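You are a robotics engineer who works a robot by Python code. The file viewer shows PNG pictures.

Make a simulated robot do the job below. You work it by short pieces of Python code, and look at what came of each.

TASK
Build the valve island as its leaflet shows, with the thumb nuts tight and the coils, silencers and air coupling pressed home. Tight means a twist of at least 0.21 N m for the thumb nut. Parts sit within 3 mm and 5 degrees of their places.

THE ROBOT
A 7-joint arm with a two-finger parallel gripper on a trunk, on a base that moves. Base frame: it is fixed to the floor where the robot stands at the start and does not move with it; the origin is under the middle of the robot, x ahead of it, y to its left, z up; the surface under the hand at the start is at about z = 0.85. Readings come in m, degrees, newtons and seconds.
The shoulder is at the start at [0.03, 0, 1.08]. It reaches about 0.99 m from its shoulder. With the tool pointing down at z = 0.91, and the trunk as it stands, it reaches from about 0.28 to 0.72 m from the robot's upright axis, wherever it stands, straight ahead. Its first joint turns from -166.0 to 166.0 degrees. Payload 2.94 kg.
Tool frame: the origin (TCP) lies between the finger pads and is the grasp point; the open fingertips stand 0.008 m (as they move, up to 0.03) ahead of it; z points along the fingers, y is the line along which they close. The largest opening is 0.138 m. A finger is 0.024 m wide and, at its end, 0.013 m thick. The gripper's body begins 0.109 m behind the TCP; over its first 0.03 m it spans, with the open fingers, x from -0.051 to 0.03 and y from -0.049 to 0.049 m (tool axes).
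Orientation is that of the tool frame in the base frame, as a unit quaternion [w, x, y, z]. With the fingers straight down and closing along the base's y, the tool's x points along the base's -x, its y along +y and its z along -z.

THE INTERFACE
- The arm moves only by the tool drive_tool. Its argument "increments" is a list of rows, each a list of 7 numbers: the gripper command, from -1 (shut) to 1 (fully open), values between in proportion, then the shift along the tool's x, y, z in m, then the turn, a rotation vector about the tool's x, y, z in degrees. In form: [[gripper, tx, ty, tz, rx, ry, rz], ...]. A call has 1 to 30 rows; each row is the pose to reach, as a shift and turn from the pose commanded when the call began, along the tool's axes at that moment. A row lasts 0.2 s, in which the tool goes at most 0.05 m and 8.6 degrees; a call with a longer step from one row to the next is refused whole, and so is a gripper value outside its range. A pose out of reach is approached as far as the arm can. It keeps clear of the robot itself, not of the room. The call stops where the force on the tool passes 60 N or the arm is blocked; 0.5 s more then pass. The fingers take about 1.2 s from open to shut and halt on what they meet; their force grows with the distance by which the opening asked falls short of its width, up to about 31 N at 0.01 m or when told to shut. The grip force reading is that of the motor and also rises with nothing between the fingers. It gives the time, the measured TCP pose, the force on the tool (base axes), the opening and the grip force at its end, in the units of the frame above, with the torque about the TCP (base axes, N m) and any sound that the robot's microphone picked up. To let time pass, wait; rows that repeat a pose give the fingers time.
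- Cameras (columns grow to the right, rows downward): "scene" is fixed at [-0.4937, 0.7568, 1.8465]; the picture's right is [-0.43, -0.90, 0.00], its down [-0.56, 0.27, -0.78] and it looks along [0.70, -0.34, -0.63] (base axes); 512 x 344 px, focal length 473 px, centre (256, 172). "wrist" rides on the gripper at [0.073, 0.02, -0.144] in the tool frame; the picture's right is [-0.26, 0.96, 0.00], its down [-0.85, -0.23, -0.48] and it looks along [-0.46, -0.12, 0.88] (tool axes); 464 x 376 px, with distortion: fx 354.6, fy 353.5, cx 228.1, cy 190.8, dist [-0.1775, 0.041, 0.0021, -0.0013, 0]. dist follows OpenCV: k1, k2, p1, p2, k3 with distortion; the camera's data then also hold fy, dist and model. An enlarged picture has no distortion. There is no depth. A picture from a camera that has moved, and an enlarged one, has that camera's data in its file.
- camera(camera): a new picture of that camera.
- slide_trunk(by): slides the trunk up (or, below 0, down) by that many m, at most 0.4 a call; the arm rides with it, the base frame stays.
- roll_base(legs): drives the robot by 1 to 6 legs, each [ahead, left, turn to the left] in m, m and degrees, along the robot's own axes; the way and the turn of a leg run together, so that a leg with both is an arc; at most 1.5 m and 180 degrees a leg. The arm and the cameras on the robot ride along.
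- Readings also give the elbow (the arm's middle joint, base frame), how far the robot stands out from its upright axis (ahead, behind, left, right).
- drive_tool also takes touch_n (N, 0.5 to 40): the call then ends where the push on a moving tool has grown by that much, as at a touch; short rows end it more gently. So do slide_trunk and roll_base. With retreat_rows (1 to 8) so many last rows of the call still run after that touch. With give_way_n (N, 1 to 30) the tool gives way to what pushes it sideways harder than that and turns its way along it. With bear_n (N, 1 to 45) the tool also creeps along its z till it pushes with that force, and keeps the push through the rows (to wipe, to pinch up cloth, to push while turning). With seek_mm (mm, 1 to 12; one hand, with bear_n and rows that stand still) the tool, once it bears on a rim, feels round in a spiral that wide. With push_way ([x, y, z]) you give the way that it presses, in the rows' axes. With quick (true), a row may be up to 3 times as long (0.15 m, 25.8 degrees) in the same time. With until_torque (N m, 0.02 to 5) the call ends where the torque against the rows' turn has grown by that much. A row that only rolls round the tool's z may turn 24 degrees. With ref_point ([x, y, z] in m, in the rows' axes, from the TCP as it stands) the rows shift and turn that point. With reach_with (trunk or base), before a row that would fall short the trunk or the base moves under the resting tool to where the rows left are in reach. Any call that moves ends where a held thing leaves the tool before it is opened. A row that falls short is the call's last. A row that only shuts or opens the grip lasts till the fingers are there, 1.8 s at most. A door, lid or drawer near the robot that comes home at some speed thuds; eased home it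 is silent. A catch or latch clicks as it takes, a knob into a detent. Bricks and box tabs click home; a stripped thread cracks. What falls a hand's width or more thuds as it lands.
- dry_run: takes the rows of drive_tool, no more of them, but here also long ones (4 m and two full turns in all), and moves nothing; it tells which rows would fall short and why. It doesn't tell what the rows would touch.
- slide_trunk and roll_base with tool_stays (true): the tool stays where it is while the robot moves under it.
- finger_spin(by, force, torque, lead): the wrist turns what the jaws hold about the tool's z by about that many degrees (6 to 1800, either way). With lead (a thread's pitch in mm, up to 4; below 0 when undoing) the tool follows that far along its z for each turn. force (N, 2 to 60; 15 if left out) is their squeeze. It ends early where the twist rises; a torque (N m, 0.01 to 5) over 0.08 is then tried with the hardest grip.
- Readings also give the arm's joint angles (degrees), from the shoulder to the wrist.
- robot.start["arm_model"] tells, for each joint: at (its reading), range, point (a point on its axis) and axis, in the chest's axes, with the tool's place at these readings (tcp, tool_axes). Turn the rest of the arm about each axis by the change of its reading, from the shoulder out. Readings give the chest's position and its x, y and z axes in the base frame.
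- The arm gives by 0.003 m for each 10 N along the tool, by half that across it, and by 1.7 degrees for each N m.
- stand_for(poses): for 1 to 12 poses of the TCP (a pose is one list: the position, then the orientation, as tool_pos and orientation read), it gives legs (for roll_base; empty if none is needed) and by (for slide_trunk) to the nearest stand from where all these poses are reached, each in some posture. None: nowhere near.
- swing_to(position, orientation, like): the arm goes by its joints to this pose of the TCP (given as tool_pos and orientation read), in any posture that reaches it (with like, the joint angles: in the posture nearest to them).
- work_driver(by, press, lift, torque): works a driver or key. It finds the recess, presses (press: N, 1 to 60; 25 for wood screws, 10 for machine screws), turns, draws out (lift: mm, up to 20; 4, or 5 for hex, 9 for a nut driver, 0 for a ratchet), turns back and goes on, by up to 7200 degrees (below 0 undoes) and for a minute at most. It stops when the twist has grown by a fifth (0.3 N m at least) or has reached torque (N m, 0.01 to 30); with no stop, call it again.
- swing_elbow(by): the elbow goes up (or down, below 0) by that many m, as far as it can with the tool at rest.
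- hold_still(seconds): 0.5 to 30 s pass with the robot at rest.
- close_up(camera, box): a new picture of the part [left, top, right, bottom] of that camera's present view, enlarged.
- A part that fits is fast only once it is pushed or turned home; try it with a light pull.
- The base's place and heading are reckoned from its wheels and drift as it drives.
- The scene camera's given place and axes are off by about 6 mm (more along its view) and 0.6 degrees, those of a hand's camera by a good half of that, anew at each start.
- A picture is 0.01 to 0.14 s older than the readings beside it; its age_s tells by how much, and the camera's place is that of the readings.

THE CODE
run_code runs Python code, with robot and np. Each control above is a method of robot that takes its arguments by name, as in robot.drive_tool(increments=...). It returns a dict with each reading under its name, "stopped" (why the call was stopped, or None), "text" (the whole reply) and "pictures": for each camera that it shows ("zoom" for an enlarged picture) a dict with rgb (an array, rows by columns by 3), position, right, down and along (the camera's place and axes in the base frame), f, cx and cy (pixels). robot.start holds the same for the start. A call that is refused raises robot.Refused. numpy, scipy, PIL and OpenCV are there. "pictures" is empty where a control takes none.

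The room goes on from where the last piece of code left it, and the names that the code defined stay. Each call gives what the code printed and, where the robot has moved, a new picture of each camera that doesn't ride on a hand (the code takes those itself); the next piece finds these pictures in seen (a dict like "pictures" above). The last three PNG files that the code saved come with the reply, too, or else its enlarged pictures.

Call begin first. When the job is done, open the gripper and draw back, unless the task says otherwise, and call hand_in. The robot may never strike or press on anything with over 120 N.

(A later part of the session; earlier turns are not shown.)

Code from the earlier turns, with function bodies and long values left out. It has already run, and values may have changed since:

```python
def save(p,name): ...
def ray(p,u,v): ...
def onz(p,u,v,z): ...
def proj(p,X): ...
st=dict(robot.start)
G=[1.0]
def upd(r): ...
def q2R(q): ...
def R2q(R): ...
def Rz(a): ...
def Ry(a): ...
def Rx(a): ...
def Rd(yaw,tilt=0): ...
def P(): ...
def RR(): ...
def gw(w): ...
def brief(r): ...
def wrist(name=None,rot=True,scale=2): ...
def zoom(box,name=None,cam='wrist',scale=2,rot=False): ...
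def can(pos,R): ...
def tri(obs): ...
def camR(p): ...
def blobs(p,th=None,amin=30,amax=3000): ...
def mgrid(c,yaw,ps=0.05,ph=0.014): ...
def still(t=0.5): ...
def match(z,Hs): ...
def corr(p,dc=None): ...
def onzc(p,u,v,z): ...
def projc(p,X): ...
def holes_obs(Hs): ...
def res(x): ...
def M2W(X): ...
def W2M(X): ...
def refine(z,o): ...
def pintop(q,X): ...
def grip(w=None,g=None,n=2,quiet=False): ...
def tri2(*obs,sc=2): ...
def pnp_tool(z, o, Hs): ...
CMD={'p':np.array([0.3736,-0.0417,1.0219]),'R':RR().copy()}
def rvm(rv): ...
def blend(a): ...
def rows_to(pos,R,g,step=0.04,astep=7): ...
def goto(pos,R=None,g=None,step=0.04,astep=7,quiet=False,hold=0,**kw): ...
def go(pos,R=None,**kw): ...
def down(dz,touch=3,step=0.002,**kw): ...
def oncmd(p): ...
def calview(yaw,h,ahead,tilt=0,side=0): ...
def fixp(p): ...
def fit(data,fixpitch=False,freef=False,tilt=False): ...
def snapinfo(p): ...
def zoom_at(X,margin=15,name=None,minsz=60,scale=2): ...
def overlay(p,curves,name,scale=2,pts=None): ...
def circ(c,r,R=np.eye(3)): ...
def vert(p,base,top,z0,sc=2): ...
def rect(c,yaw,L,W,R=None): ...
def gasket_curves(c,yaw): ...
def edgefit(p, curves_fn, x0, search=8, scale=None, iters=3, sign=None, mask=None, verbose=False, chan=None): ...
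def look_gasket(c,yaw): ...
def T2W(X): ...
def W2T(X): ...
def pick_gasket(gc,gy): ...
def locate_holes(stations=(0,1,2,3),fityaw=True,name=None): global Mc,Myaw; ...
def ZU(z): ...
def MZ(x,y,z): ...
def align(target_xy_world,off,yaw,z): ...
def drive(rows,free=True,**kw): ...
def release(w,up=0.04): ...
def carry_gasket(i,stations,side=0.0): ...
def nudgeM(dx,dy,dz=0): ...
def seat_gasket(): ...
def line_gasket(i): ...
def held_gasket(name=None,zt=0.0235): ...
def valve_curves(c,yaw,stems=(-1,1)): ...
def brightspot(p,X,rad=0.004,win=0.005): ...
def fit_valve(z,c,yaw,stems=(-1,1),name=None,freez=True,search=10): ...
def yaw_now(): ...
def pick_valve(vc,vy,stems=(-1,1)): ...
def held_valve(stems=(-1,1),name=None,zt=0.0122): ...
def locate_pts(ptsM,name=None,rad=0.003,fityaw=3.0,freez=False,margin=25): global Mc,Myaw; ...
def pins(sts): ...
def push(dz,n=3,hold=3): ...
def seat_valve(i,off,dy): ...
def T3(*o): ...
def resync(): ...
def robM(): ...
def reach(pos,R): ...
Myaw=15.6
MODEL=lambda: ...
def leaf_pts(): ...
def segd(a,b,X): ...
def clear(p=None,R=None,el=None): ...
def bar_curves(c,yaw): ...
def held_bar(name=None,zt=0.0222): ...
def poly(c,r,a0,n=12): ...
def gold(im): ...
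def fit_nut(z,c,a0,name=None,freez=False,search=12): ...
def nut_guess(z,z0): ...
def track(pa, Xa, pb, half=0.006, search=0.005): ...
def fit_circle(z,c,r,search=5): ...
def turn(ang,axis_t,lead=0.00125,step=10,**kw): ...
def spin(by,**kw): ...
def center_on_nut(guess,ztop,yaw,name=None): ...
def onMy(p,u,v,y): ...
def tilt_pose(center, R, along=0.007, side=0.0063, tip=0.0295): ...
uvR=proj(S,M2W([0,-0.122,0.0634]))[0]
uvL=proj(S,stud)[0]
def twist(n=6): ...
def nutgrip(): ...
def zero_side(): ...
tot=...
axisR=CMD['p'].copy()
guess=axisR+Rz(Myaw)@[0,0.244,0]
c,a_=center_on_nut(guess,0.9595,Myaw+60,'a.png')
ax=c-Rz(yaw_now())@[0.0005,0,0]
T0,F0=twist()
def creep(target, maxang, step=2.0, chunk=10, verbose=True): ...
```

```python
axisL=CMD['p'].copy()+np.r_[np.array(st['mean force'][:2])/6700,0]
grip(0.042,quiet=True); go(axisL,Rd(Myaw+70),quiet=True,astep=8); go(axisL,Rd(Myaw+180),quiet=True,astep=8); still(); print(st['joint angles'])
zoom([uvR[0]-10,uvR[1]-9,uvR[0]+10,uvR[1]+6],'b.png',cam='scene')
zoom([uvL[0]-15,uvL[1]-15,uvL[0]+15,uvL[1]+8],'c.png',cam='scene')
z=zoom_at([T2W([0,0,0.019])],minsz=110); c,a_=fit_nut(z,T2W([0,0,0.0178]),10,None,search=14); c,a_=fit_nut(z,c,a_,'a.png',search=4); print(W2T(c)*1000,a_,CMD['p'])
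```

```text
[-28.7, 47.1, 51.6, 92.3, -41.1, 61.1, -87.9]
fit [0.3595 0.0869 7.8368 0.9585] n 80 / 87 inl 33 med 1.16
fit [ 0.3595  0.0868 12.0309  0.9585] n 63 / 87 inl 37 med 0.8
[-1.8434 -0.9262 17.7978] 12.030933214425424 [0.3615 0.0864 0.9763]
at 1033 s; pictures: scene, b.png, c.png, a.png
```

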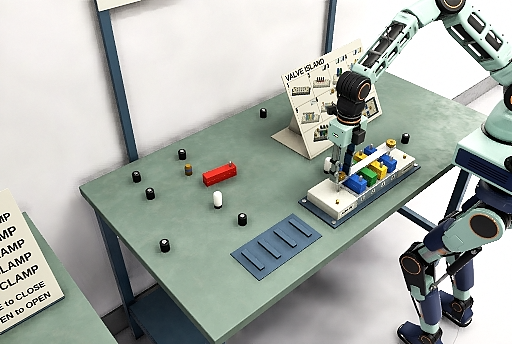

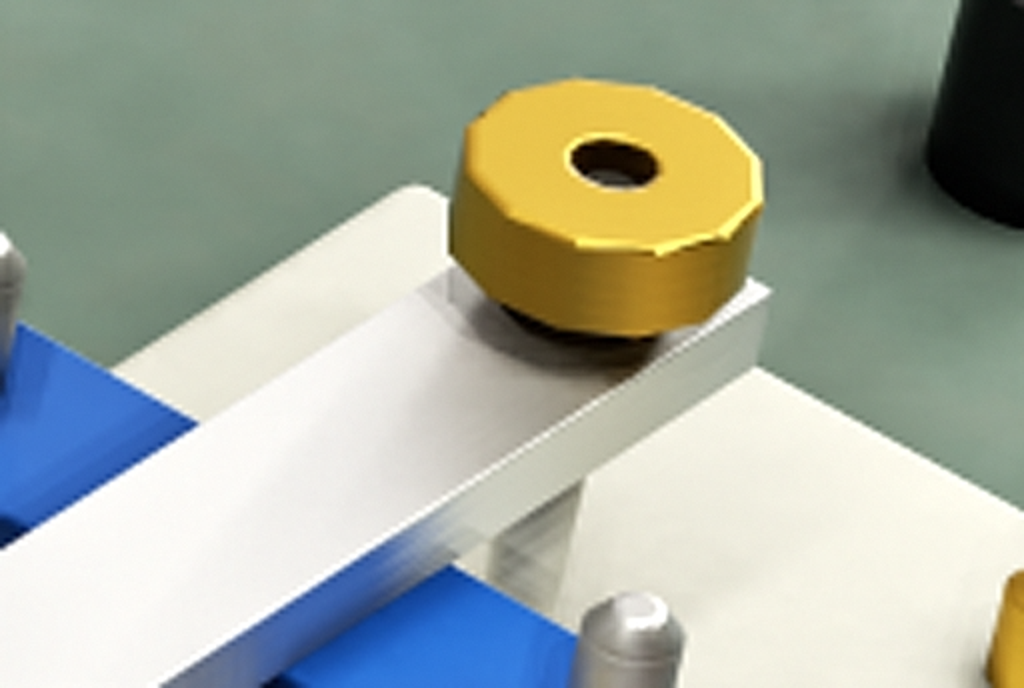

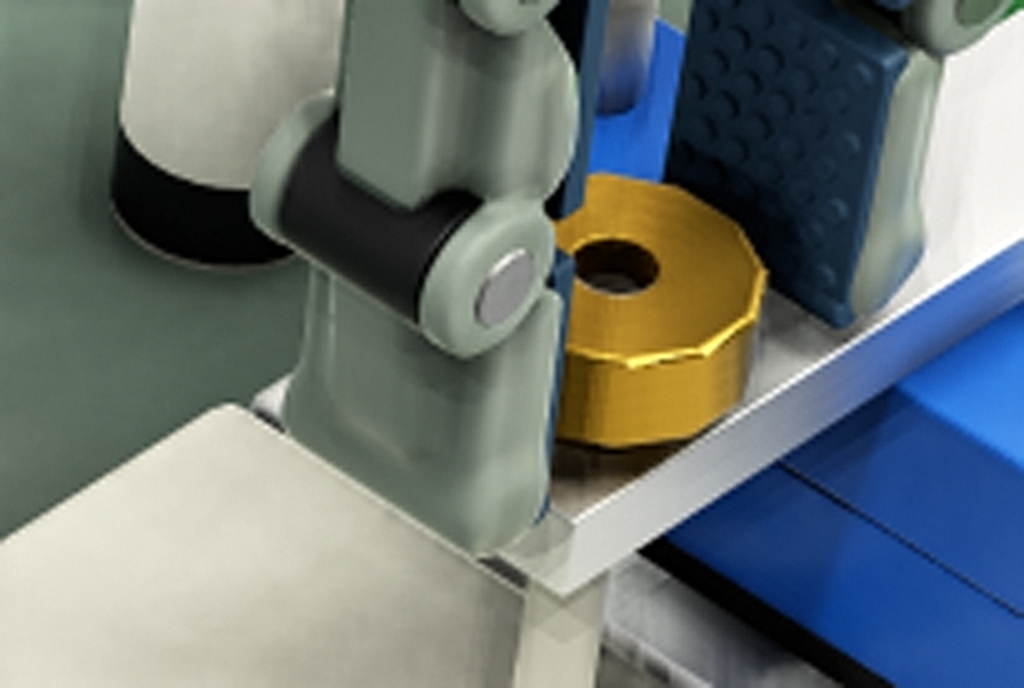

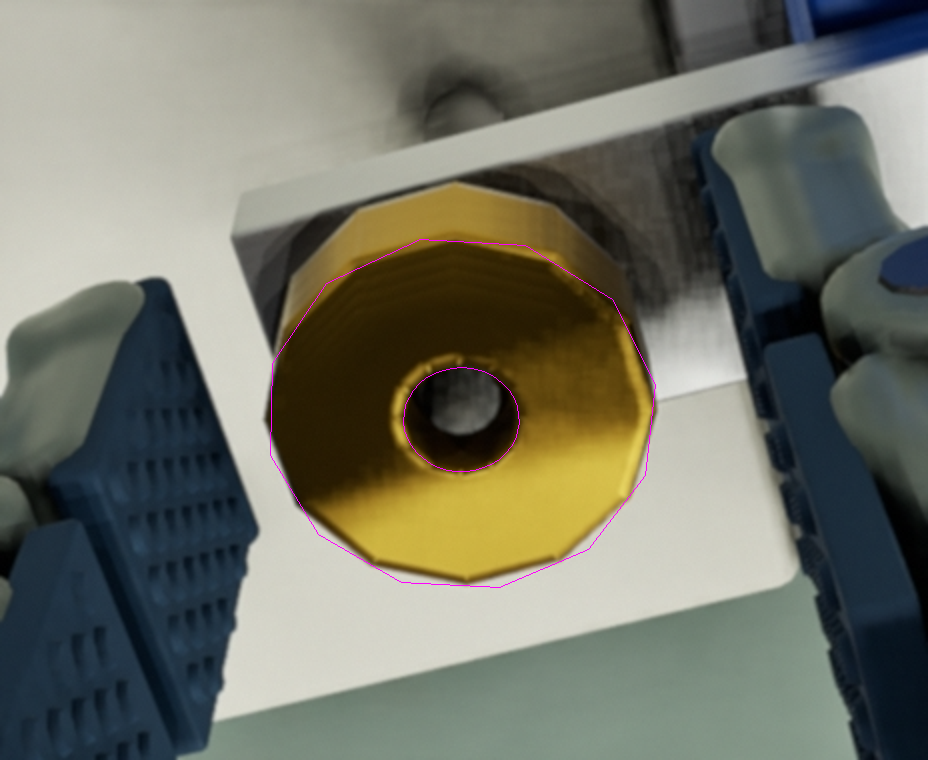

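```python
ax=T2W([-0.0009,-0.0004,0])
go(ax,Rd(Myaw+187),quiet=True); T0,F0=twist(8); print('free',T0,F0,st['joint angles'][6])
nutgrip(); zero_side(); print('held',twist(4),st['gripper_width'])
def creep(target,maxang,step=2.0,chunk=10,soft=0.1):
    tot=0; Tz=0
    while tot<maxang and st['joint angles'][6]<160:
        ch=chunk if Tz<soft else step
        n=max(1,int(ch/2.5)); rows=[[G[0],0,0,0.00125*ch*i/n/360,0,0,ch*i/n] for i in range(1,n+1)]; rows+=[rows[-1]]*2
        r=drive(rows,free=False); tot+=ch; T,F=twist(3); T=(3*T+np.array(r['wrist_torque']))/4; Tz=T[2]-T0[2]
        snd=[l for l in r['text'].split('\n') if any(k in l.lower() for k in('sound','heard','click','crack'))]
        print(tot,'Tz %.3f'%Tz,'F',F.round(1),'w',st['gripper_width'],'J7',st['joint angles'][6],snd or '',r['stopped'] or '')
        if Tz>=target or snd or r['stopped']: break
    return Tz
creep(0.19,200,chunk=5,step=2.5)
```

```text
free [-0.0012  0.0037 -0.0112] [-0.0137  0.0063 -0.0788] -94.3
held (array([-0.04  , -0.0075, -0.0175]), array([ 0.335 , -0.6325, -0.06  ])) 0.0296
5 Tz 0.041 F [-0.2  0.4  1.9] w 0.0291 J7 -89.9  
10 Tz -0.016 F [ 0.3  0.3 -0. ] w 0.0288 J7 -85.4  
15 Tz 0.059 F [-0.4 -0.8 -2.7] w 0.0278 J7 -81.0  
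20 Tz 0.071 F [-0.4 -1.3 -3.2] w 0.0278 J7 -76.8  
25 Tz 0.076 F [-0.2 -1.2 -2.9] w 0.0278 J7 -72.6  
30 Tz 0.061 F [-0.2 -1.6 -3. ] w 0.0278 J7 -68.1  
35 Tz 0.081 F [-0.5 -0.9 -3. ] w 0.0278 J7 -63.9  
40 Tz 0.069 F [-0.1 -1.4 -2.7] w 0.0278 J7 -59.5  
45 Tz 0.089 F [ 0.9  2.2 -0. ] w 0.0278 J7 -55.0  
50 Tz 0.061 F [-0.3 -1.4 -3.6] w 0.0278 J7 -50.7  
55 Tz 0.099 F [-0.1 -2.4 -4. ] w 0.0278 J7 -46.3  
60 Tz 0.114 F [-0.8 -2.  -3.7] w 0.0278 J7 -41.9  
62.5 Tz 0.104 F [-0.4 -2.  -3.8] w 0.0278 J7 -39.8  
65.0 Tz 0.096 F [-0.5 -2.  -3.8] w 0.0278 J7 -37.6  
70.0 Tz 0.126 F [ 0.8  0.8 -3.4] w 0.0278 J7 -33.2  
72.5 Tz 0.094 F [ 1.2  1.9 -3.5] w 0.0278 J7 -31.2  
77.5 Tz 0.116 F [-0.3 -1.8 -3.7] w 0.0278 J7 -26.9  
80.0 Tz 0.091 F [-0.5 -2.1 -4.2] w 0.0278 J7 -24.6  
85.0 Tz 0.124 F [ 1.1  1.3 -3.6] w 0.0278 J7 -20.1  
87.5 Tz 0.111 F [-0.5 -1.3 -3.7] w 0.0278 J7 -18.1  
90.0 Tz 0.106 F [-0.8 -1.9 -3.9] w 0.0278 J7 -16.0  
92.5 Tz 0.111 F [ 1.1  1.3 -3.4] w 0.028 J7 -12.8  
95.0 Tz 0.116 F [ 1.5  2.  -3.1] w 0.028 J7 -10.8  
97.5 Tz 0.131 F [ 1.3  2.  -3. ] w 0.028 J7 -8.5  
100.0 Tz 0.126 F [ 2.   2.3 -3.2] w 0.028 J7 -6.2  
102.5 Tz 0.116 F [ 1.4  2.2 -3.3] w 0.028 J7 -4.1  
105.0 Tz 0.101 F [ 1.   2.6 -2.8] w 0.028 J7 -2.0  
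107.5 Tz 0.119 F [ 0.1 -1.2 -3.6] w 0.028 J7 0.2  
110.0 Tz 0.124 F [ 0.9  1.4 -3.5] w 0.028 J7 2.3  
112.5 Tz 0.129 F [-0.3 -1.3 -3.5] w 0.028 J7 4.5  
115.0 Tz 0.139 F [ 1.2  1.5 -3.6] w 0.028 J7 6.8  
117.5 Tz 0.124 F [ 1.3  1.7 -3.1] w 0.028 J7 8.8  
120.0 Tz 0.134 F [ 1.6  1.8 -3. ] w 0.028 J7 11.1  
122.5 Tz 0.129 F [ 1.6  2.  -3.4] w 0.028 J7 13.1  
125.0 Tz 0.131 F [ 1.2  2.  -3.1] w 0.028 J7 15.3  
127.5 Tz 0.411 F [ 1.3  1.8 -3.1] w 0.028 J7 17.1
at 1126 s; pictures: scene
```

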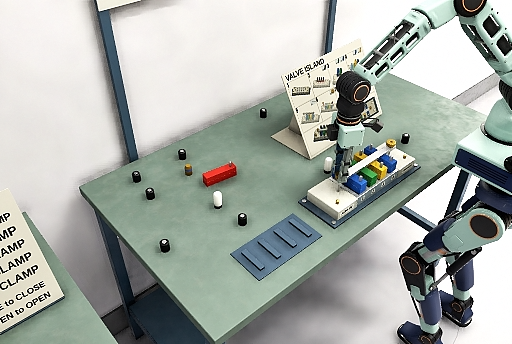

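```python
print(twist(5)[0]-T0)
drive([[G[0],0,0,0,0,0,-0.6]]*2,free=False); print(twist(3)[0]-T0)
axisL=CMD['p'].copy()
release(0.042,0.055)
guess=axisL-Rz(Myaw)@[0,0.244,0]
go([guess[0],guess[1],1.03],Rd(Myaw+20),quiet=True)
c,a_=center_on_nut(guess-[0.002,0.001,0],0.9587,Myaw+20,'a.png'); print(st['joint angles'])
zoom([uvL[0]-15,uvL[1]-15,uvL[0]+15,uvL[1]+8],'c.png',cam='scene');
```

```text
[ 0.0433 -0.0077  0.3572]
[ 0.0346 -0.0138  0.0613]
fit [ 0.4248 -0.1485  7.985   0.9587] n 39 / 87 inl 22 med 0.69
fit [ 0.4247 -0.1485  7.5796  0.9587] n 35 / 87 inl 21 med 0.81
nut [ 0.4247 -0.1485  0.9587] 7.579599511758197 [ 0.0001 -0.1142  0.065 ] in tool [-0.3095  0.6435 33.    ]
[-26.2, 9.1, 18.6, 132.5, -4.1, 38.8, 27.5]
at 1137 s; pictures: scene, a.png, c.png
```

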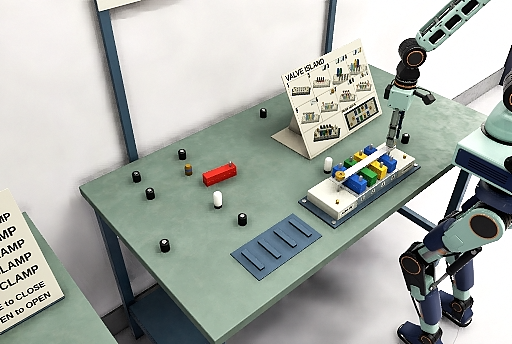

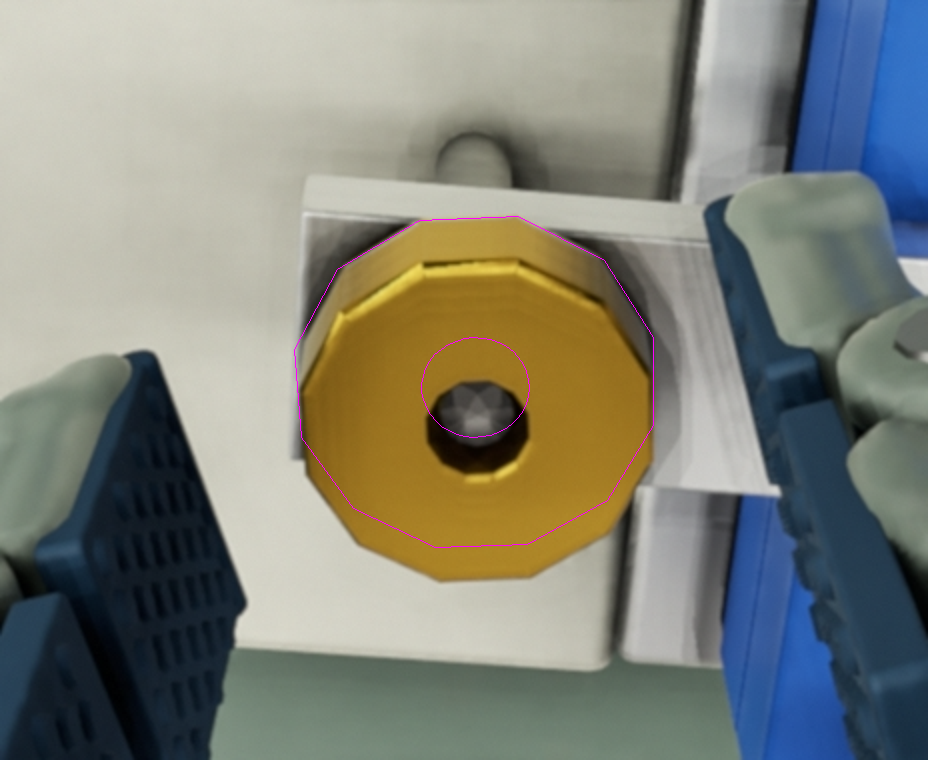

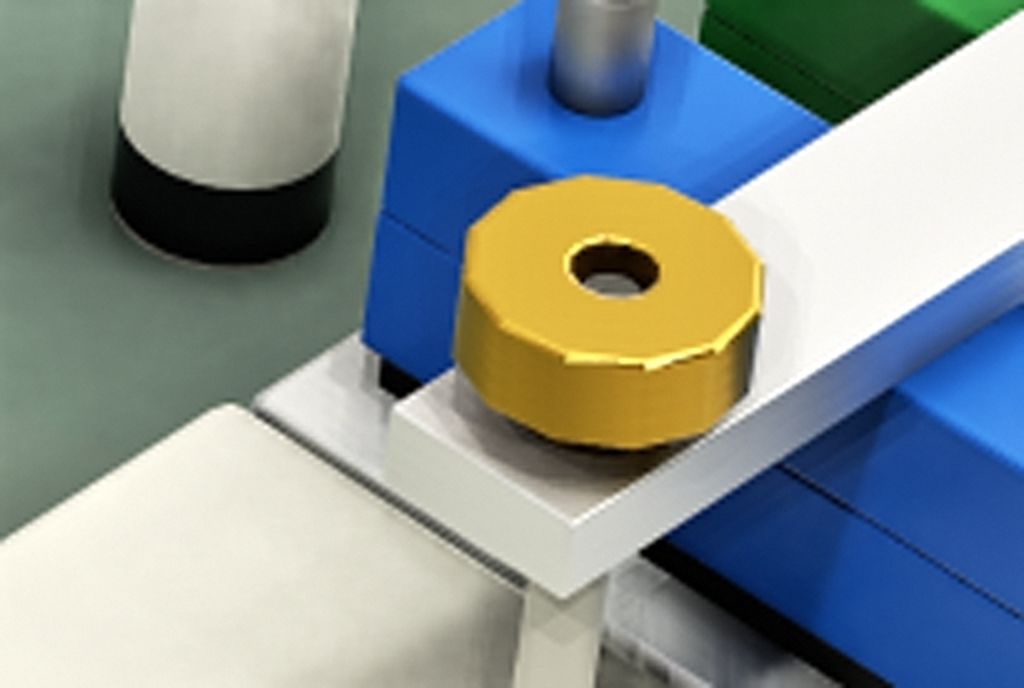

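```python
z=zoom_at([T2W([0,0,0.033])],minsz=110); c=nut_guess(z,0.9587); c,a_=fit_nut(z,c,a_,None,search=5); c,a_=fit_nut(z,c,a_,'a.png',search=3); print(W2T(c)*1000,a_)
assert np.linalg.norm(c[:2]-axisR[:2])<0.004
ax=c-Rz(yaw_now())@[0.0005,0,0]
go([ax[0],ax[1],CMD['p'][2]],quiet=True); go([ax[0],ax[1],0.9765],quiet=True,step=0.004,touch_n=3)
yg=a_+22.5+90
go(CMD['p'],Rd(Myaw+60),quiet=True,astep=8); go(CMD['p'],Rd(yg+30),quiet=True,astep=8); T0,F0=twist(8); print('free',T0,F0,st['joint angles'][6])
nutgrip(); zero_side(); print('held',twist(4),st['gripper_width'])
creep(0.3,215,chunk=2.5,step=2.0)
```

```text
fit [ 0.4278 -0.1472  7.8971  0.9587] n 74 / 87 inl 51 med 0.48
fit [ 0.4278 -0.1472  7.5983  0.9587] n 74 / 87 inl 52 med 0.48
[-3.6058 -0.1146 33.    ] 7.598277549769508
free [-0.0025  0.0063  0.0013] [ 0.0175 -0.0725 -0.1062] -76.8
held (array([-0.005 ,  0.0125, -0.0075]), array([-0.445, -0.61 , -0.08 ])) 0.0296
2.5 Tz 0.051 F [-0.2 -0.3  0.1] w 0.0296 J7 -74.6  
5.0 Tz 0.069 F [-0. -0. -0.] w 0.0293 J7 -72.4  
7.5 Tz -0.019 F [-0.5 -0.4 -0.7] w 0.0289 J7 -70.1  
10.0 Tz -0.041 F [-0.5 -2.6 -0.2] w 0.0284 J7 -67.6  
12.5 Tz 0.084 F [-0.4 -2.9 -0. ] w 0.0281 J7 -65.4  
15.0 Tz 0.134 F [ 0.8 -3.5 -0.3] w 0.0276 J7 -63.0  
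17.0 Tz 0.151 F [ 0.7 -3.6 -0.3] w 0.0276 J7 -61.1  
19.0 Tz 0.136 F [ 0.5 -3.4 -0.2] w 0.0276 J7 -59.3  
21.0 Tz 0.146 F [ 0.7 -3.2 -0.4] w 0.0276 J7 -57.8  
23.0 Tz 0.166 F [-1.6 -2.6 -0.3] w 0.0276 J7 -56.0  
25.0 Tz 0.114 F [-1.5 -3.  -0.3] w 0.0276 J7 -54.3  
27.0 Tz 0.151 F [ 0.8 -3.9 -0.4] w 0.0276 J7 -52.2  
29.0 Tz 0.131 F [ 0.7 -3.8 -0.4] w 0.0276 J7 -50.4  
31.0 Tz 0.141 F [ 1.  -3.9 -0.6] w 0.0276 J7 -48.4  
33.0 Tz 0.151 F [ 1.1 -3.2 -0.4] w 0.0276 J7 -46.7  
35.0 Tz 0.171 F [-1.2 -3.1 -0.3] w 0.0276 J7 -44.8  
37.0 Tz 0.141 F [-1.2 -3.  -0.4] w 0.0276 J7 -43.0  
39.0 Tz 0.144 F [-0.9 -2.9 -0.2] w 0.0276 J7 -41.0  
41.0 Tz 0.166 F [-1.3 -3.1 -0.3] w 0.0276 J7 -39.3  
43.0 Tz 0.164 F [-1.6 -3.2 -0.3] w 0.0276 J7 -37.5  
45.0 Tz 0.189 F [-1.7 -3.1 -0.1] w 0.0276 J7 -35.6  
47.0 Tz 0.171 F [-0.7 -0.5 -0.6] w 0.0276 J7 -33.8  
49.0 Tz 0.151 F [-1.  -2.4 -0.2] w 0.0276 J7 -31.8  
51.0 Tz 0.151 F [-1.1 -2.7 -0.2] w 0.0276 J7 -30.1  
53.0 Tz 0.169 F [-1.6 -2.9 -0.3] w 0.0276 J7 -27.8  
55.0 Tz 0.134 F [-1.6 -2.7 -0.4] w 0.0276 J7 -26.0  
57.0 Tz 0.159 F [-1.4 -2.5  0.1] w 0.0276 J7 -24.3  
59.0 Tz 0.151 F [-1.2 -3.2 -0.1] w 0.0276 J7 -22.5  
61.0 Tz 0.179 F [-0.6 -2.9  0. ] w 0.0276 J7 -20.7  
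63.0 Tz 0.141 F [-1.1 -3.1 -0.3] w 0.0276 J7 -18.9  
65.0 Tz 0.154 F [-1.3 -2.3 -0.1] w 0.0276 J7 -16.9  
67.0 Tz 0.154 F [-1.9 -2.8 -0.1] w 0.0276 J7 -15.2  
69.0 Tz 0.161 F [-1.4 -2.9  0. ] w 0.0276 J7 -13.4  
71.0 Tz 0.159 F [-1.  -2.9 -0. ] w 0.0276 J7 -11.2  
73.0 Tz 0.174 F [-1.1 -3.   0.1] w 0.0276 J7 -9.5  
75.0 Tz 0.194 F [-1.6 -2.5  0. ] w 0.0276 J7 -7.6  
77.0 Tz 0.179 F [-1.8 -2.9  0.2] w 0.0279 J7 -5.8  
79.0 Tz 0.186 F [-1.5 -2.9 -0.1] w 0.0279 J7 -3.6  
81.0 Tz 0.176 F [-0.8 -3.1  0.2] w 0.0279 J7 -1.9  
83.0 Tz 0.161 F [-0.6 -3.3 -0.4] w 0.0279 J7 -0.1  
85.0 Tz 0.184 F [-1.1 -2.9 -0.3] w 0.0279 J7 1.9  
87.0 Tz 0.179 F [-1.4 -2.4  0.1] w 0.0279 J7 3.6  
89.0 Tz 0.226 F [-1.3 -2.4  0.1] w 0.0279 J7 5.6  
91.0 Tz 0.226 F [-1.4 -3.5 -0.1] w 0.0279 J7 7.4  
93.0 Tz 0.181 F [-0.9 -2.8  0.1] w 0.0279 J7 9.1  
95.0 Tz 0.156 F [-1.2 -2.2 -3. ] w 0.0279 J7 11.4  
97.0 Tz 0.204 F [-1.6 -2.7 -2.9] w 0.0279 J7 13.1  
99.0 Tz 0.249 F [-2.2 -2.3 -3.1] w 0.0279 J7 15.1  
101.0 Tz 0.194 F [-2.1 -2.3 -3. ] w 0.0279 J7 16.8  
103.0 Tz 0.234 F [-1.5 -2.6 -3. ] w 0.0279 J7 18.7  
105.0 Tz 0.199 F [-1.6 -2.8 -2.9] w 0.0279 J7 20.4  
107.0 Tz 0.211 F [-1.3 -3.  -3.3] w 0.0279 J7 22.5  
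109.0 Tz 0.194 F [-1.4 -2.2 -2.9] w 0.0279 J7 24.2  
111.0 Tz 0.236 F [-1.8 -2.1 -3.3] w 0.0279 J7 26.1  
113.0 Tz 0.236 F [-1.5 -2.6 -3. ] w 0.0279 J7 27.9  
115.0 Tz 0.231 F [-1.2 -2.8 -2.9] w 0.0279 J7 29.7  
117.0 Tz 0.234 F [-1.2 -3.2 -3. ] w 0.0279 J7 31.6  
119.0 Tz 0.251 F [-1.1 -2.7 -3.1] w 0.0279 J7 33.6  
121.0 Tz 0.229 F [-1.8 -2.7 -3. ] w 0.0279 J7 35.3  
123.0 Tz 0.239 F [-1.7 -2.4 -3. ] w 0.0279 J7 37.2  
125.0 Tz 0.241 F [-2.  -2.7 -3.3] w 0.0279 J7 39.2  
127.0 Tz 0.266 F [-1.4 -2.7 -2.8] w 0.0279 J7 41.2  
129.0 Tz 0.236 F [-3.5 -1.8 -3. ] w 0.0279 J7 42.7  
131.0 Tz 0.249 F [-3.5 -1.8 -3.1] w 0.0279 J7 44.7  
133.0 Tz 0.249 F [-3.4 -1.7 -2.9] w 0.0279 J7 46.4  
135.0 Tz 0.241 F [-3.6 -2.  -3.3] w 0.0279 J7 48.5  
137.0 Tz 0.231 F [-3.6 -2.1 -3.2] w 0.0279 J7 50.0  
139.0 Tz 0.241 F [-3.6 -2.6 -3.5] w 0.0279 J7 51.9  
141.0 Tz 0.271 F [-3.  -0.5 -3.5] w 0.0279 J7 54.0  
143.0 Tz 0.274 F [-3.8 -2.1 -3. ] w 0.0279 J7 55.5  
145.0 Tz 0.291 F [-3.9 -2.4 -3.4] w 0.0279 J7 57.4  
147.0 Tz 0.254 F [-2.1 -3.1 -3.3] w 0.0279 J7 60.4  
149.0 Tz 0.286 F [-4.1 -2.3 -3.2] w 0.0279 J7 61.8  
151.0 Tz 0.301 F [-3.4 -0.7 -3.5] w 0.0279 J7 63.4
at 1316 s; pictures: scene, a.png
```

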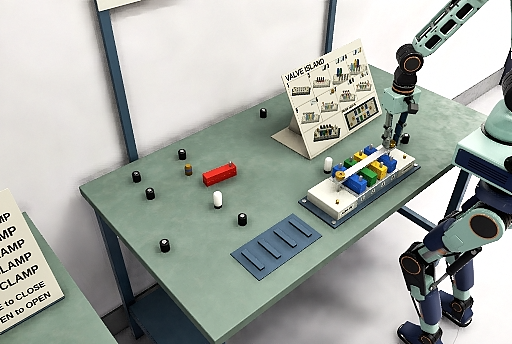

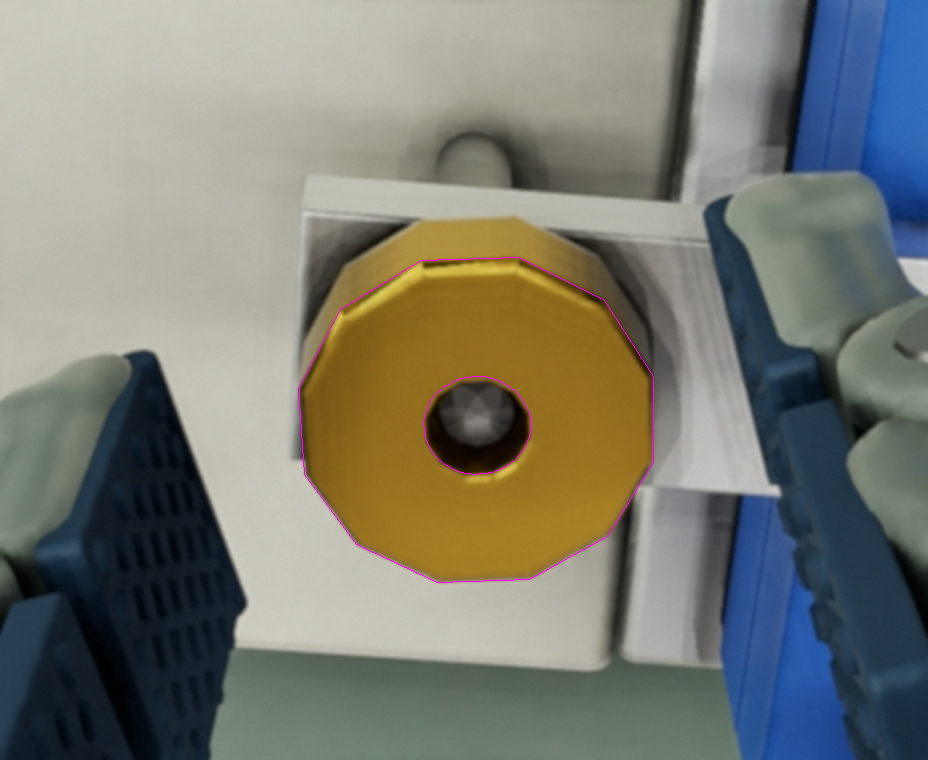

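```python
creep(0.36,24,chunk=3,step=3); print(twist(6)[0]-T0)
drive([[G[0],0,0,0,0,0,-0.4]]*2,free=False)
axisR=CMD['p'].copy()
release(0.042,0.055)
go([axisL[0],axisL[1],1.03],Rd(Myaw+30),quiet=True)
go([axisL[0],axisL[1],0.9915],Rd(Myaw+30),quiet=True,step=0.01); still()
z=zoom_at([T2W([0,0,0.033])],minsz=110); c=nut_guess(z,0.9582); c,a_=fit_nut(z,c,0,None,search=6); c,a_=fit_nut(z,c,a_,None,search=5); c,a_=fit_nut(z,c,a_,'a.png',search=3); print(W2T(c)*1000,a_)
zoom([uvR[0]-10,uvR[1]-9,uvR[0]+10,uvR[1]+6],'b.png',cam='scene');
```

```text
3 Tz 0.321 F [-0.9 -0.9 -3.7] w 0.0279 J7 66.5  
6 Tz 0.361 F [-0.8 -1.1 -3.5] w 0.0279 J7 69.3  
[ 0.0275 -0.0246  0.2171]
fit [0.362  0.0881 9.1074 0.9582] n 86 / 87 inl 64 med 0.54
fit [0.362  0.0881 9.1593 0.9582] n 86 / 87 inl 63 med 0.51
fit [0.362  0.0881 9.176  0.9582] n 86 / 87 inl 64 med 0.52
[-2.3515  0.0415 33.2748] 9.175973017307534
at 1332 s; pictures: scene, a.png, b.png
```

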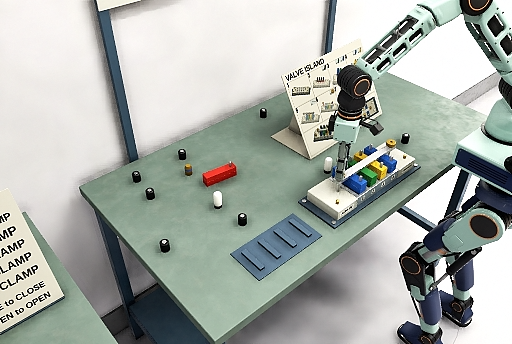

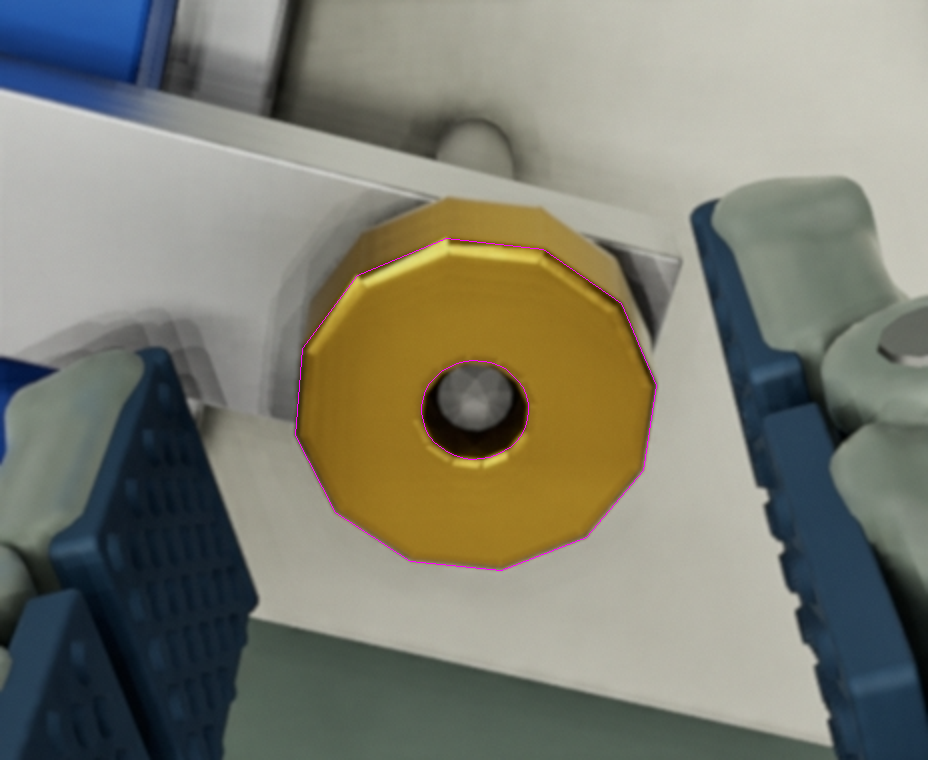

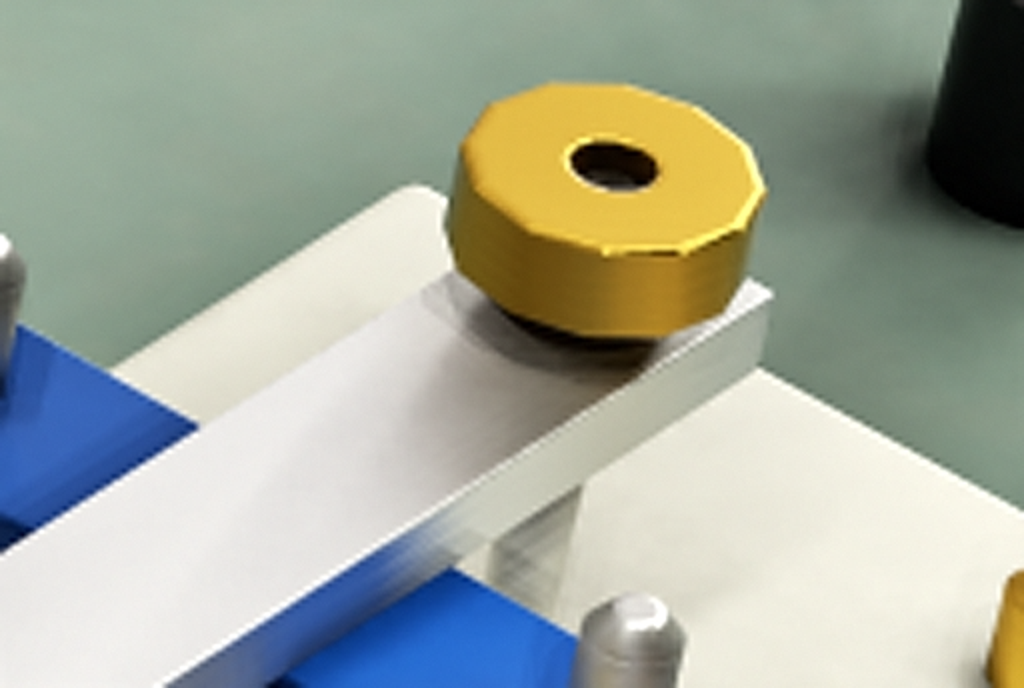

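```python
ax=c-Rz(yaw_now())@[0.0005,0,0]
go([ax[0],ax[1],CMD['p'][2]],quiet=True); go([ax[0],ax[1],0.9765],quiet=True,step=0.004,touch_n=3)
yg=a_+22.5+90
go(CMD['p'],Rd(yg),quiet=True,astep=8); T0,F0=twist(8); print('free',T0,F0,st['joint angles'][6])
nutgrip(); zero_side(); print('held',twist(4),st['gripper_width'])
def creep2(ang,step=1.5,stop=0.6):
    tot=0
    while tot<ang:
        rows=[[G[0],0,0,0.00125*step/360,0,0,step]]*2
        r=drive(rows,free=False); tot+=step; T,F=twist(2)
        snd=[l for l in r['text'].split('\n') if any(k in l.lower() for k in('sound','heard','click','crack'))]
        print(tot,'Tz now %.2f then %.3f'%(r['wrist_torque'][2]-T0[2],T[2]-T0[2]),'F',F.round(1),'w',st['gripper_width'],snd or '',r['stopped'] or '')
        if max(T[2],r['wrist_torque'][2])-T0[2]>=stop or snd or r['stopped']: break
creep2(24,stop=0.5)
```

```text
free [ 0.0037 -0.0037 -0.005 ] [-0.1237 -0.0225  0.145 ] -21.6
held (array([-0.03,  0.02,  0.05]), array([-2.495 ,  0.7525,  0.04  ])) 0.0278
1.5 Tz now 0.41 then 0.430 F [-2.6 -0.9 -0. ] w 0.0278  
3.0 Tz now 0.57 then 0.550 F [-1.6 -1.9  0.1] w 0.028
at 1348 s; pictures: scene
```

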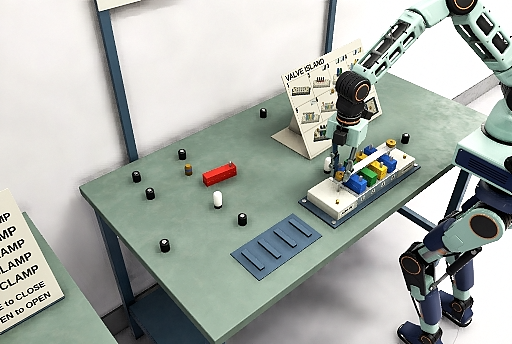

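```python
def stepturn(a):
    r=drive([[G[0],0,0,0.00125*a/360,0,0,a]]*2,free=False); T,F=twist(2)
    snd=[l for l in r['text'].split('\n') if any(k in l.lower() for k in('sound','heard','click','crack'))]
    print(a,'Tz now %.2f then %.3f'%(r['wrist_torque'][2]-T0[2],T[2]-T0[2]),'F',F.round(1),'w',st['gripper_width'],snd or '',r['stopped'] or '')
    return (r['wrist_torque'][2]+2*T[2])/3-T0[2]
zA=zoom_at([T2W([0,0,0.019])],minsz=110,name='a.png')
for k in range(9): stepturn(-2)
zB=zoom_at([T2W([0,0,0.019])],minsz=110,name='b.png')
for k in range(14):
    if stepturn(1.5)>0.45: break
zC=zoom_at([T2W([0,0,0.019])],minsz=110,name='c.png')
```

```text
-2 Tz now -0.14 then -0.055 F [-2.  -1.8 -0.3] w 0.028  
-2 Tz now -0.34 then -0.100 F [-0.7 -0.3  0. ] w 0.0279  
-2 Tz now -0.26 then -0.120 F [-1.4 -2.   0. ] w 0.0274  
-2 Tz now -0.30 then -0.110 F [-1.1 -2.5  0.3] w 0.0274  
-2 Tz now -0.28 then -0.115 F [-1.  -2.7 -0.1] w 0.0274  
-2 Tz now -0.27 then -0.130 F [-1.7 -2.8  0.4] w 0.0274  
-2 Tz now -0.28 then -0.090 F [-3.3 -1.7 -0.1] w 0.0274  
-2 Tz now -0.28 then -0.110 F [-1.9 -2.2 -0. ] w 0.0274  
-2 Tz now -0.29 then -0.090 F [-3.1 -1.4 -0.3] w 0.0274  
1.5 Tz now 0.34 then 0.135 F [-2.8 -1.5  0.2] w 0.0274  
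1.5 Tz now 0.35 then 0.220 F [-1.2  0.4  0. ] w 0.0274  
1.5 Tz now 0.34 then 0.180 F [-1.  -2.5 -0.2] w 0.0274  
1.5 Tz now 0.35 then 0.155 F [-0.7 -2.6 -0.1] w 0.0274  
1.5 Tz now 0.29 then 0.155 F [-0.9 -2.  -0.1] w 0.0274  
1.5 Tz now 0.35 then 0.160 F [-1.1 -2.4 -0.2] w 0.0274  
1.5 Tz now 0.40 then 0.195 F [-0.5 -0.5  0.2] w 0.0274  
1.5 Tz now 0.30 then 0.175 F [-0.1 -0.2 -0. ] w 0.0274  
1.5 Tz now 0.40 then 0.170 F [-0.8 -2.1  0.1] w 0.0274  
1.5 Tz now 0.36 then 0.195 F [-0.7 -2.7  0.2] w 0.0274  
1.5 Tz now 0.43 then 0.180 F [-0.5 -2.4  0.2] w 0.0274  
1.5 Tz now 0.61 then 0.595 F [-0.5 -2.8 -0. ] w 0.0281
at 1380 s; pictures: scene, a.png, b.png, c.png
```

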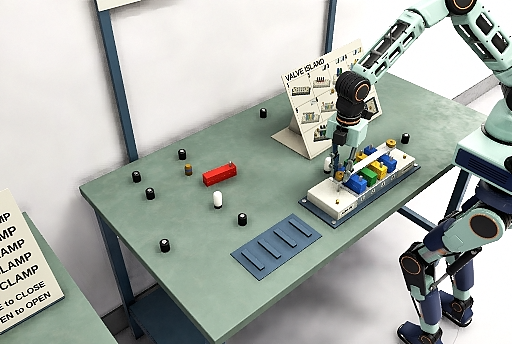

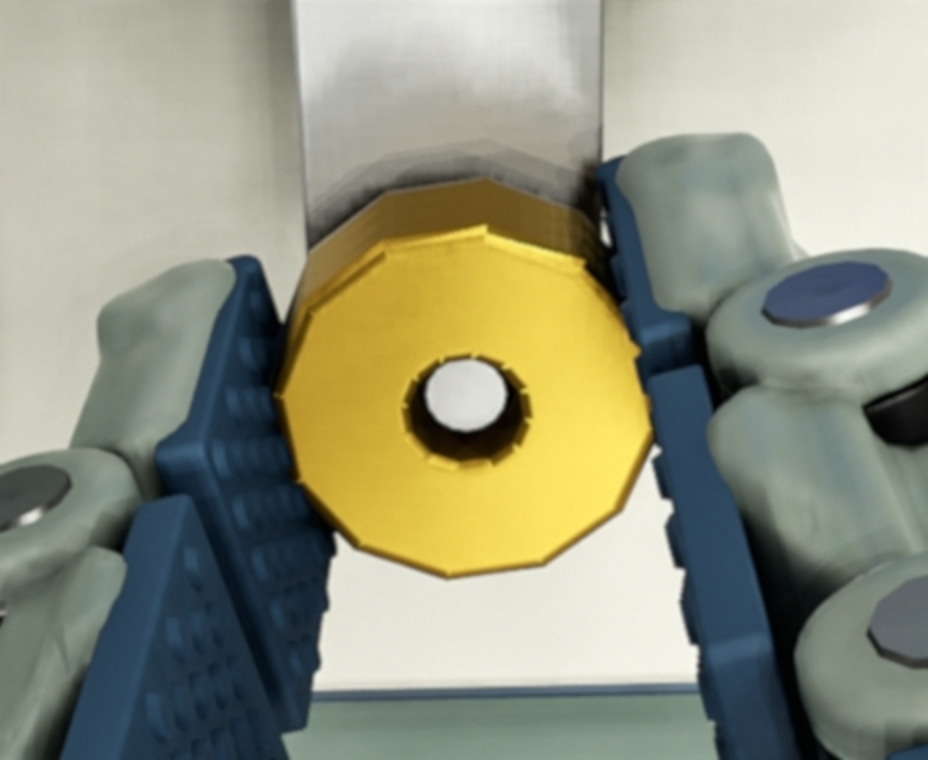

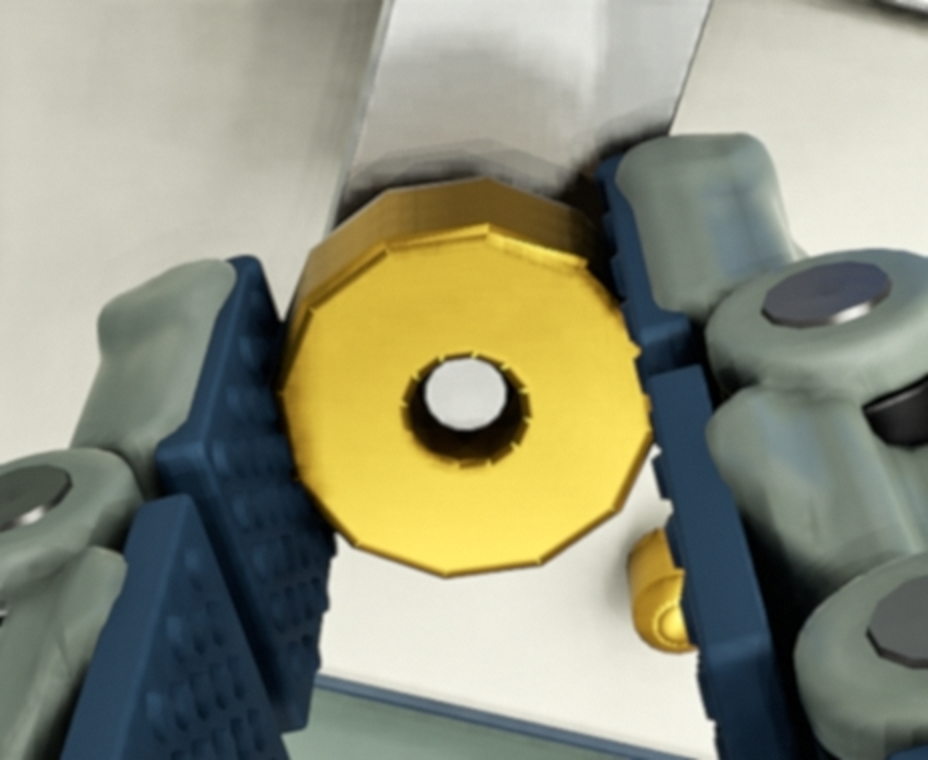

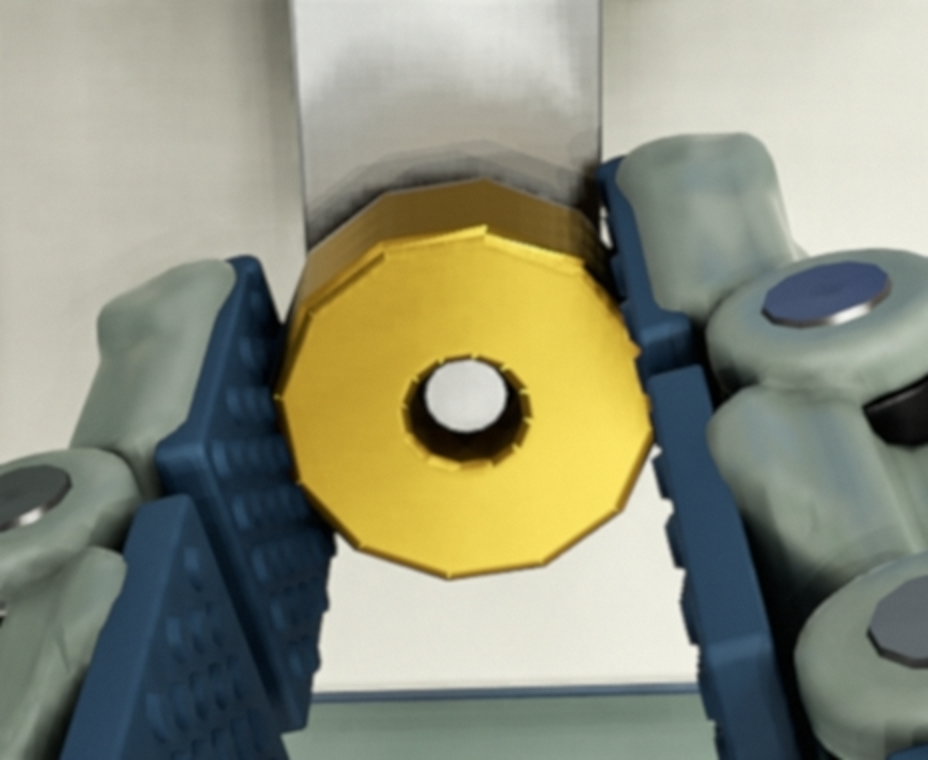

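```python
drive([[G[0],0,0,0,0,0,-0.6]]*2,free=False); print(twist(2)[0]-T0)
axisL=CMD['p'].copy()
release(0.042,0.06)
go(MZ(-0.02,0.02,1.05),Rd(Myaw),g=1,quiet=True); still()
ZM=zoom_at(M2W([[-0.05,0.19,0.0],[-0.05,-0.17,0.0],[0.06,0.14,0.06],[0.06,-0.17,0.06]]),name='a.png',margin=5)
zoom([325,135,405,200],'b.png',cam='scene');
go(MZ(0.03,-0.25,1.03),Rd(Myaw),g=gw(0.06),quiet=True); go(MZ(0.05,-0.295,0.94),quiet=True); still()
ZK=zoom_at([MZ(0.05,-0.295,0.87)],minsz=110,name='c.png'); print(st['joint angles'])
```

```text
[0.0163 0.0288 0.325 ]
[-9.5, 12.6, 0.7, 141.0, -0.2, 26.7, 10.1]
at 1391 s; pictures: scene, a.png, b.png, c.png
```

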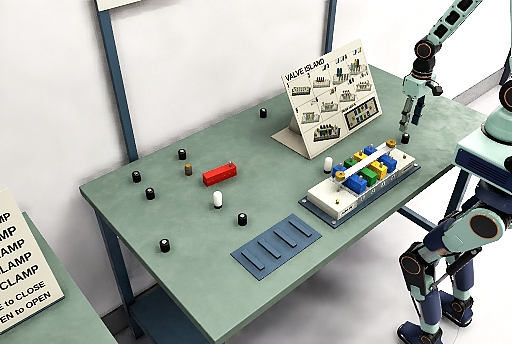

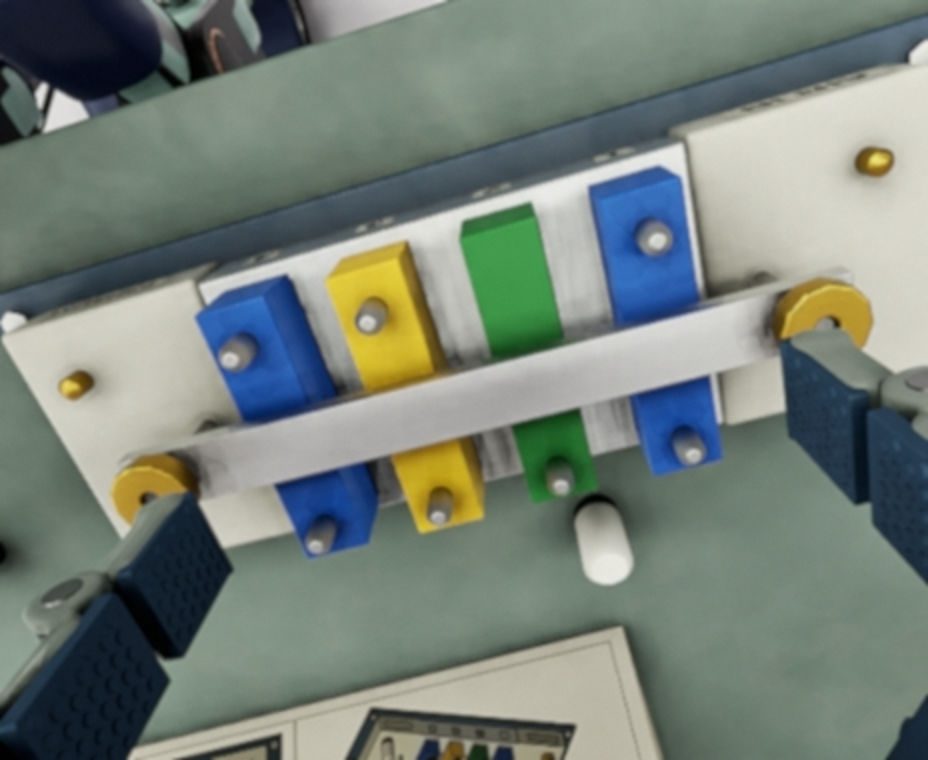

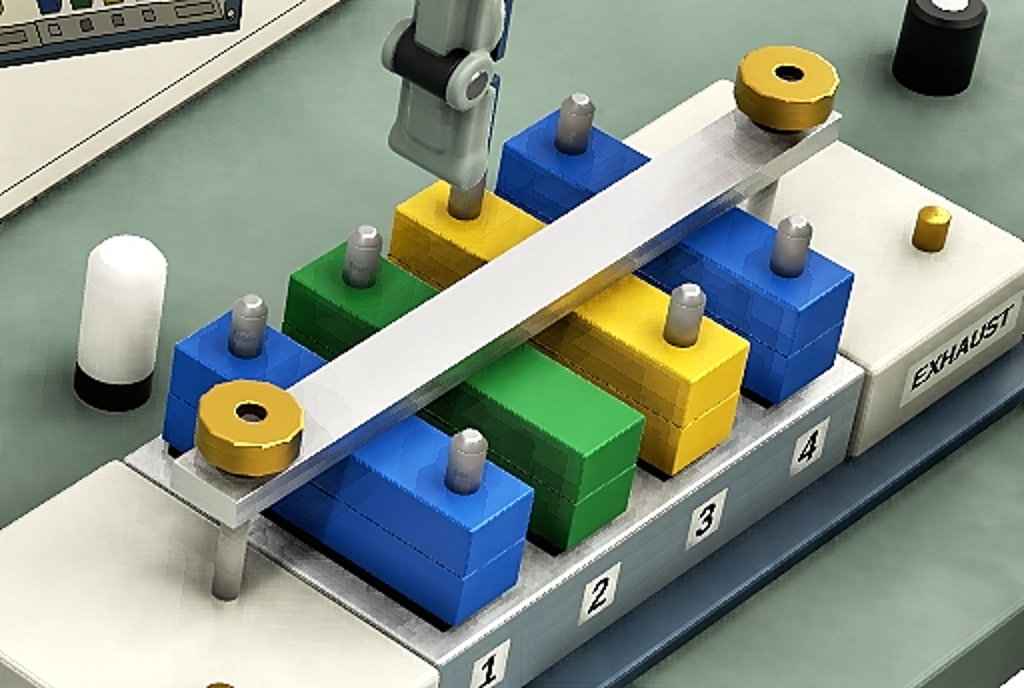

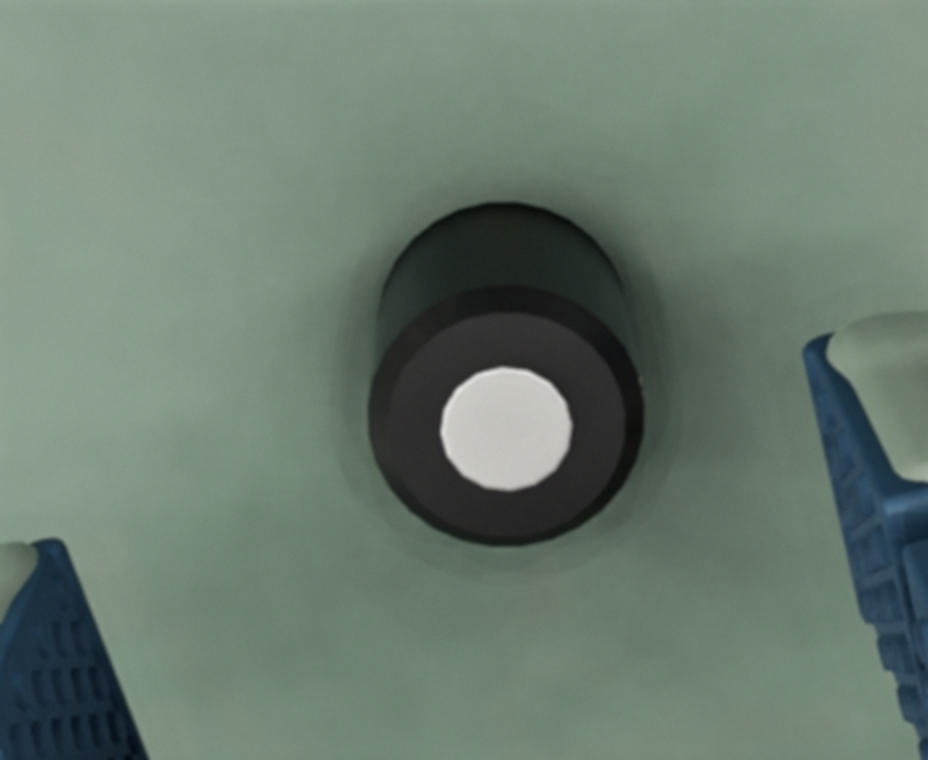

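```python
def front_arc(c,r,p,span=80):
    d=corr(p)['position'][:2]-np.array(c[:2]); a0=np.arctan2(d[1],d[0]); a=a0+np.radians(np.linspace(-span,span,24))
    return np.array(c)+np.stack([r*np.cos(a),r*np.sin(a),0*a],1)
c0=onzc(ZK,507/2,429/2,0.878); print(c0)
cur=lambda x:[front_arc([x[0],x[1],0.85],x[3],ZK,65),circ([x[0],x[1],x[2]],x[4]),-0+front_arc([x[0],x[1],x[5]],-x[3],ZK,100)]
x=edgefit(ZK,cur,[c0[0],c0[1],0.878,0.012,0.0056,0.8755],search=6,verbose=True); overlay(ZK,cur(x),'a.png')
zs=zoom([398,128,413,147],None,cam='scene'); 
save(zs,'b.png')
SP=[(236,356),(371,319),(657,239),(319,542),(440,512),(561,483),(692,453)]
for u,v in SP: print(W2M(onzc(ZM,u/2,v/2,0.950)))
```

```text
[ 0.5225 -0.3054  0.878 ]
fit [ 0.5217 -0.3055  0.8803  0.013   0.006   0.8776] n 85 / 85 inl 85 med 0.06
[-0.0378 -0.065   0.0563]
[-0.0379 -0.0156  0.0563]
[-0.0385  0.0821  0.0563]
[ 0.0413 -0.0652  0.0563]
[ 0.0407 -0.0152  0.0563]
[0.0406 0.0327 0.0563]
[0.0411 0.0823 0.0563]
at 1391 s; pictures: a.png, b.png
```

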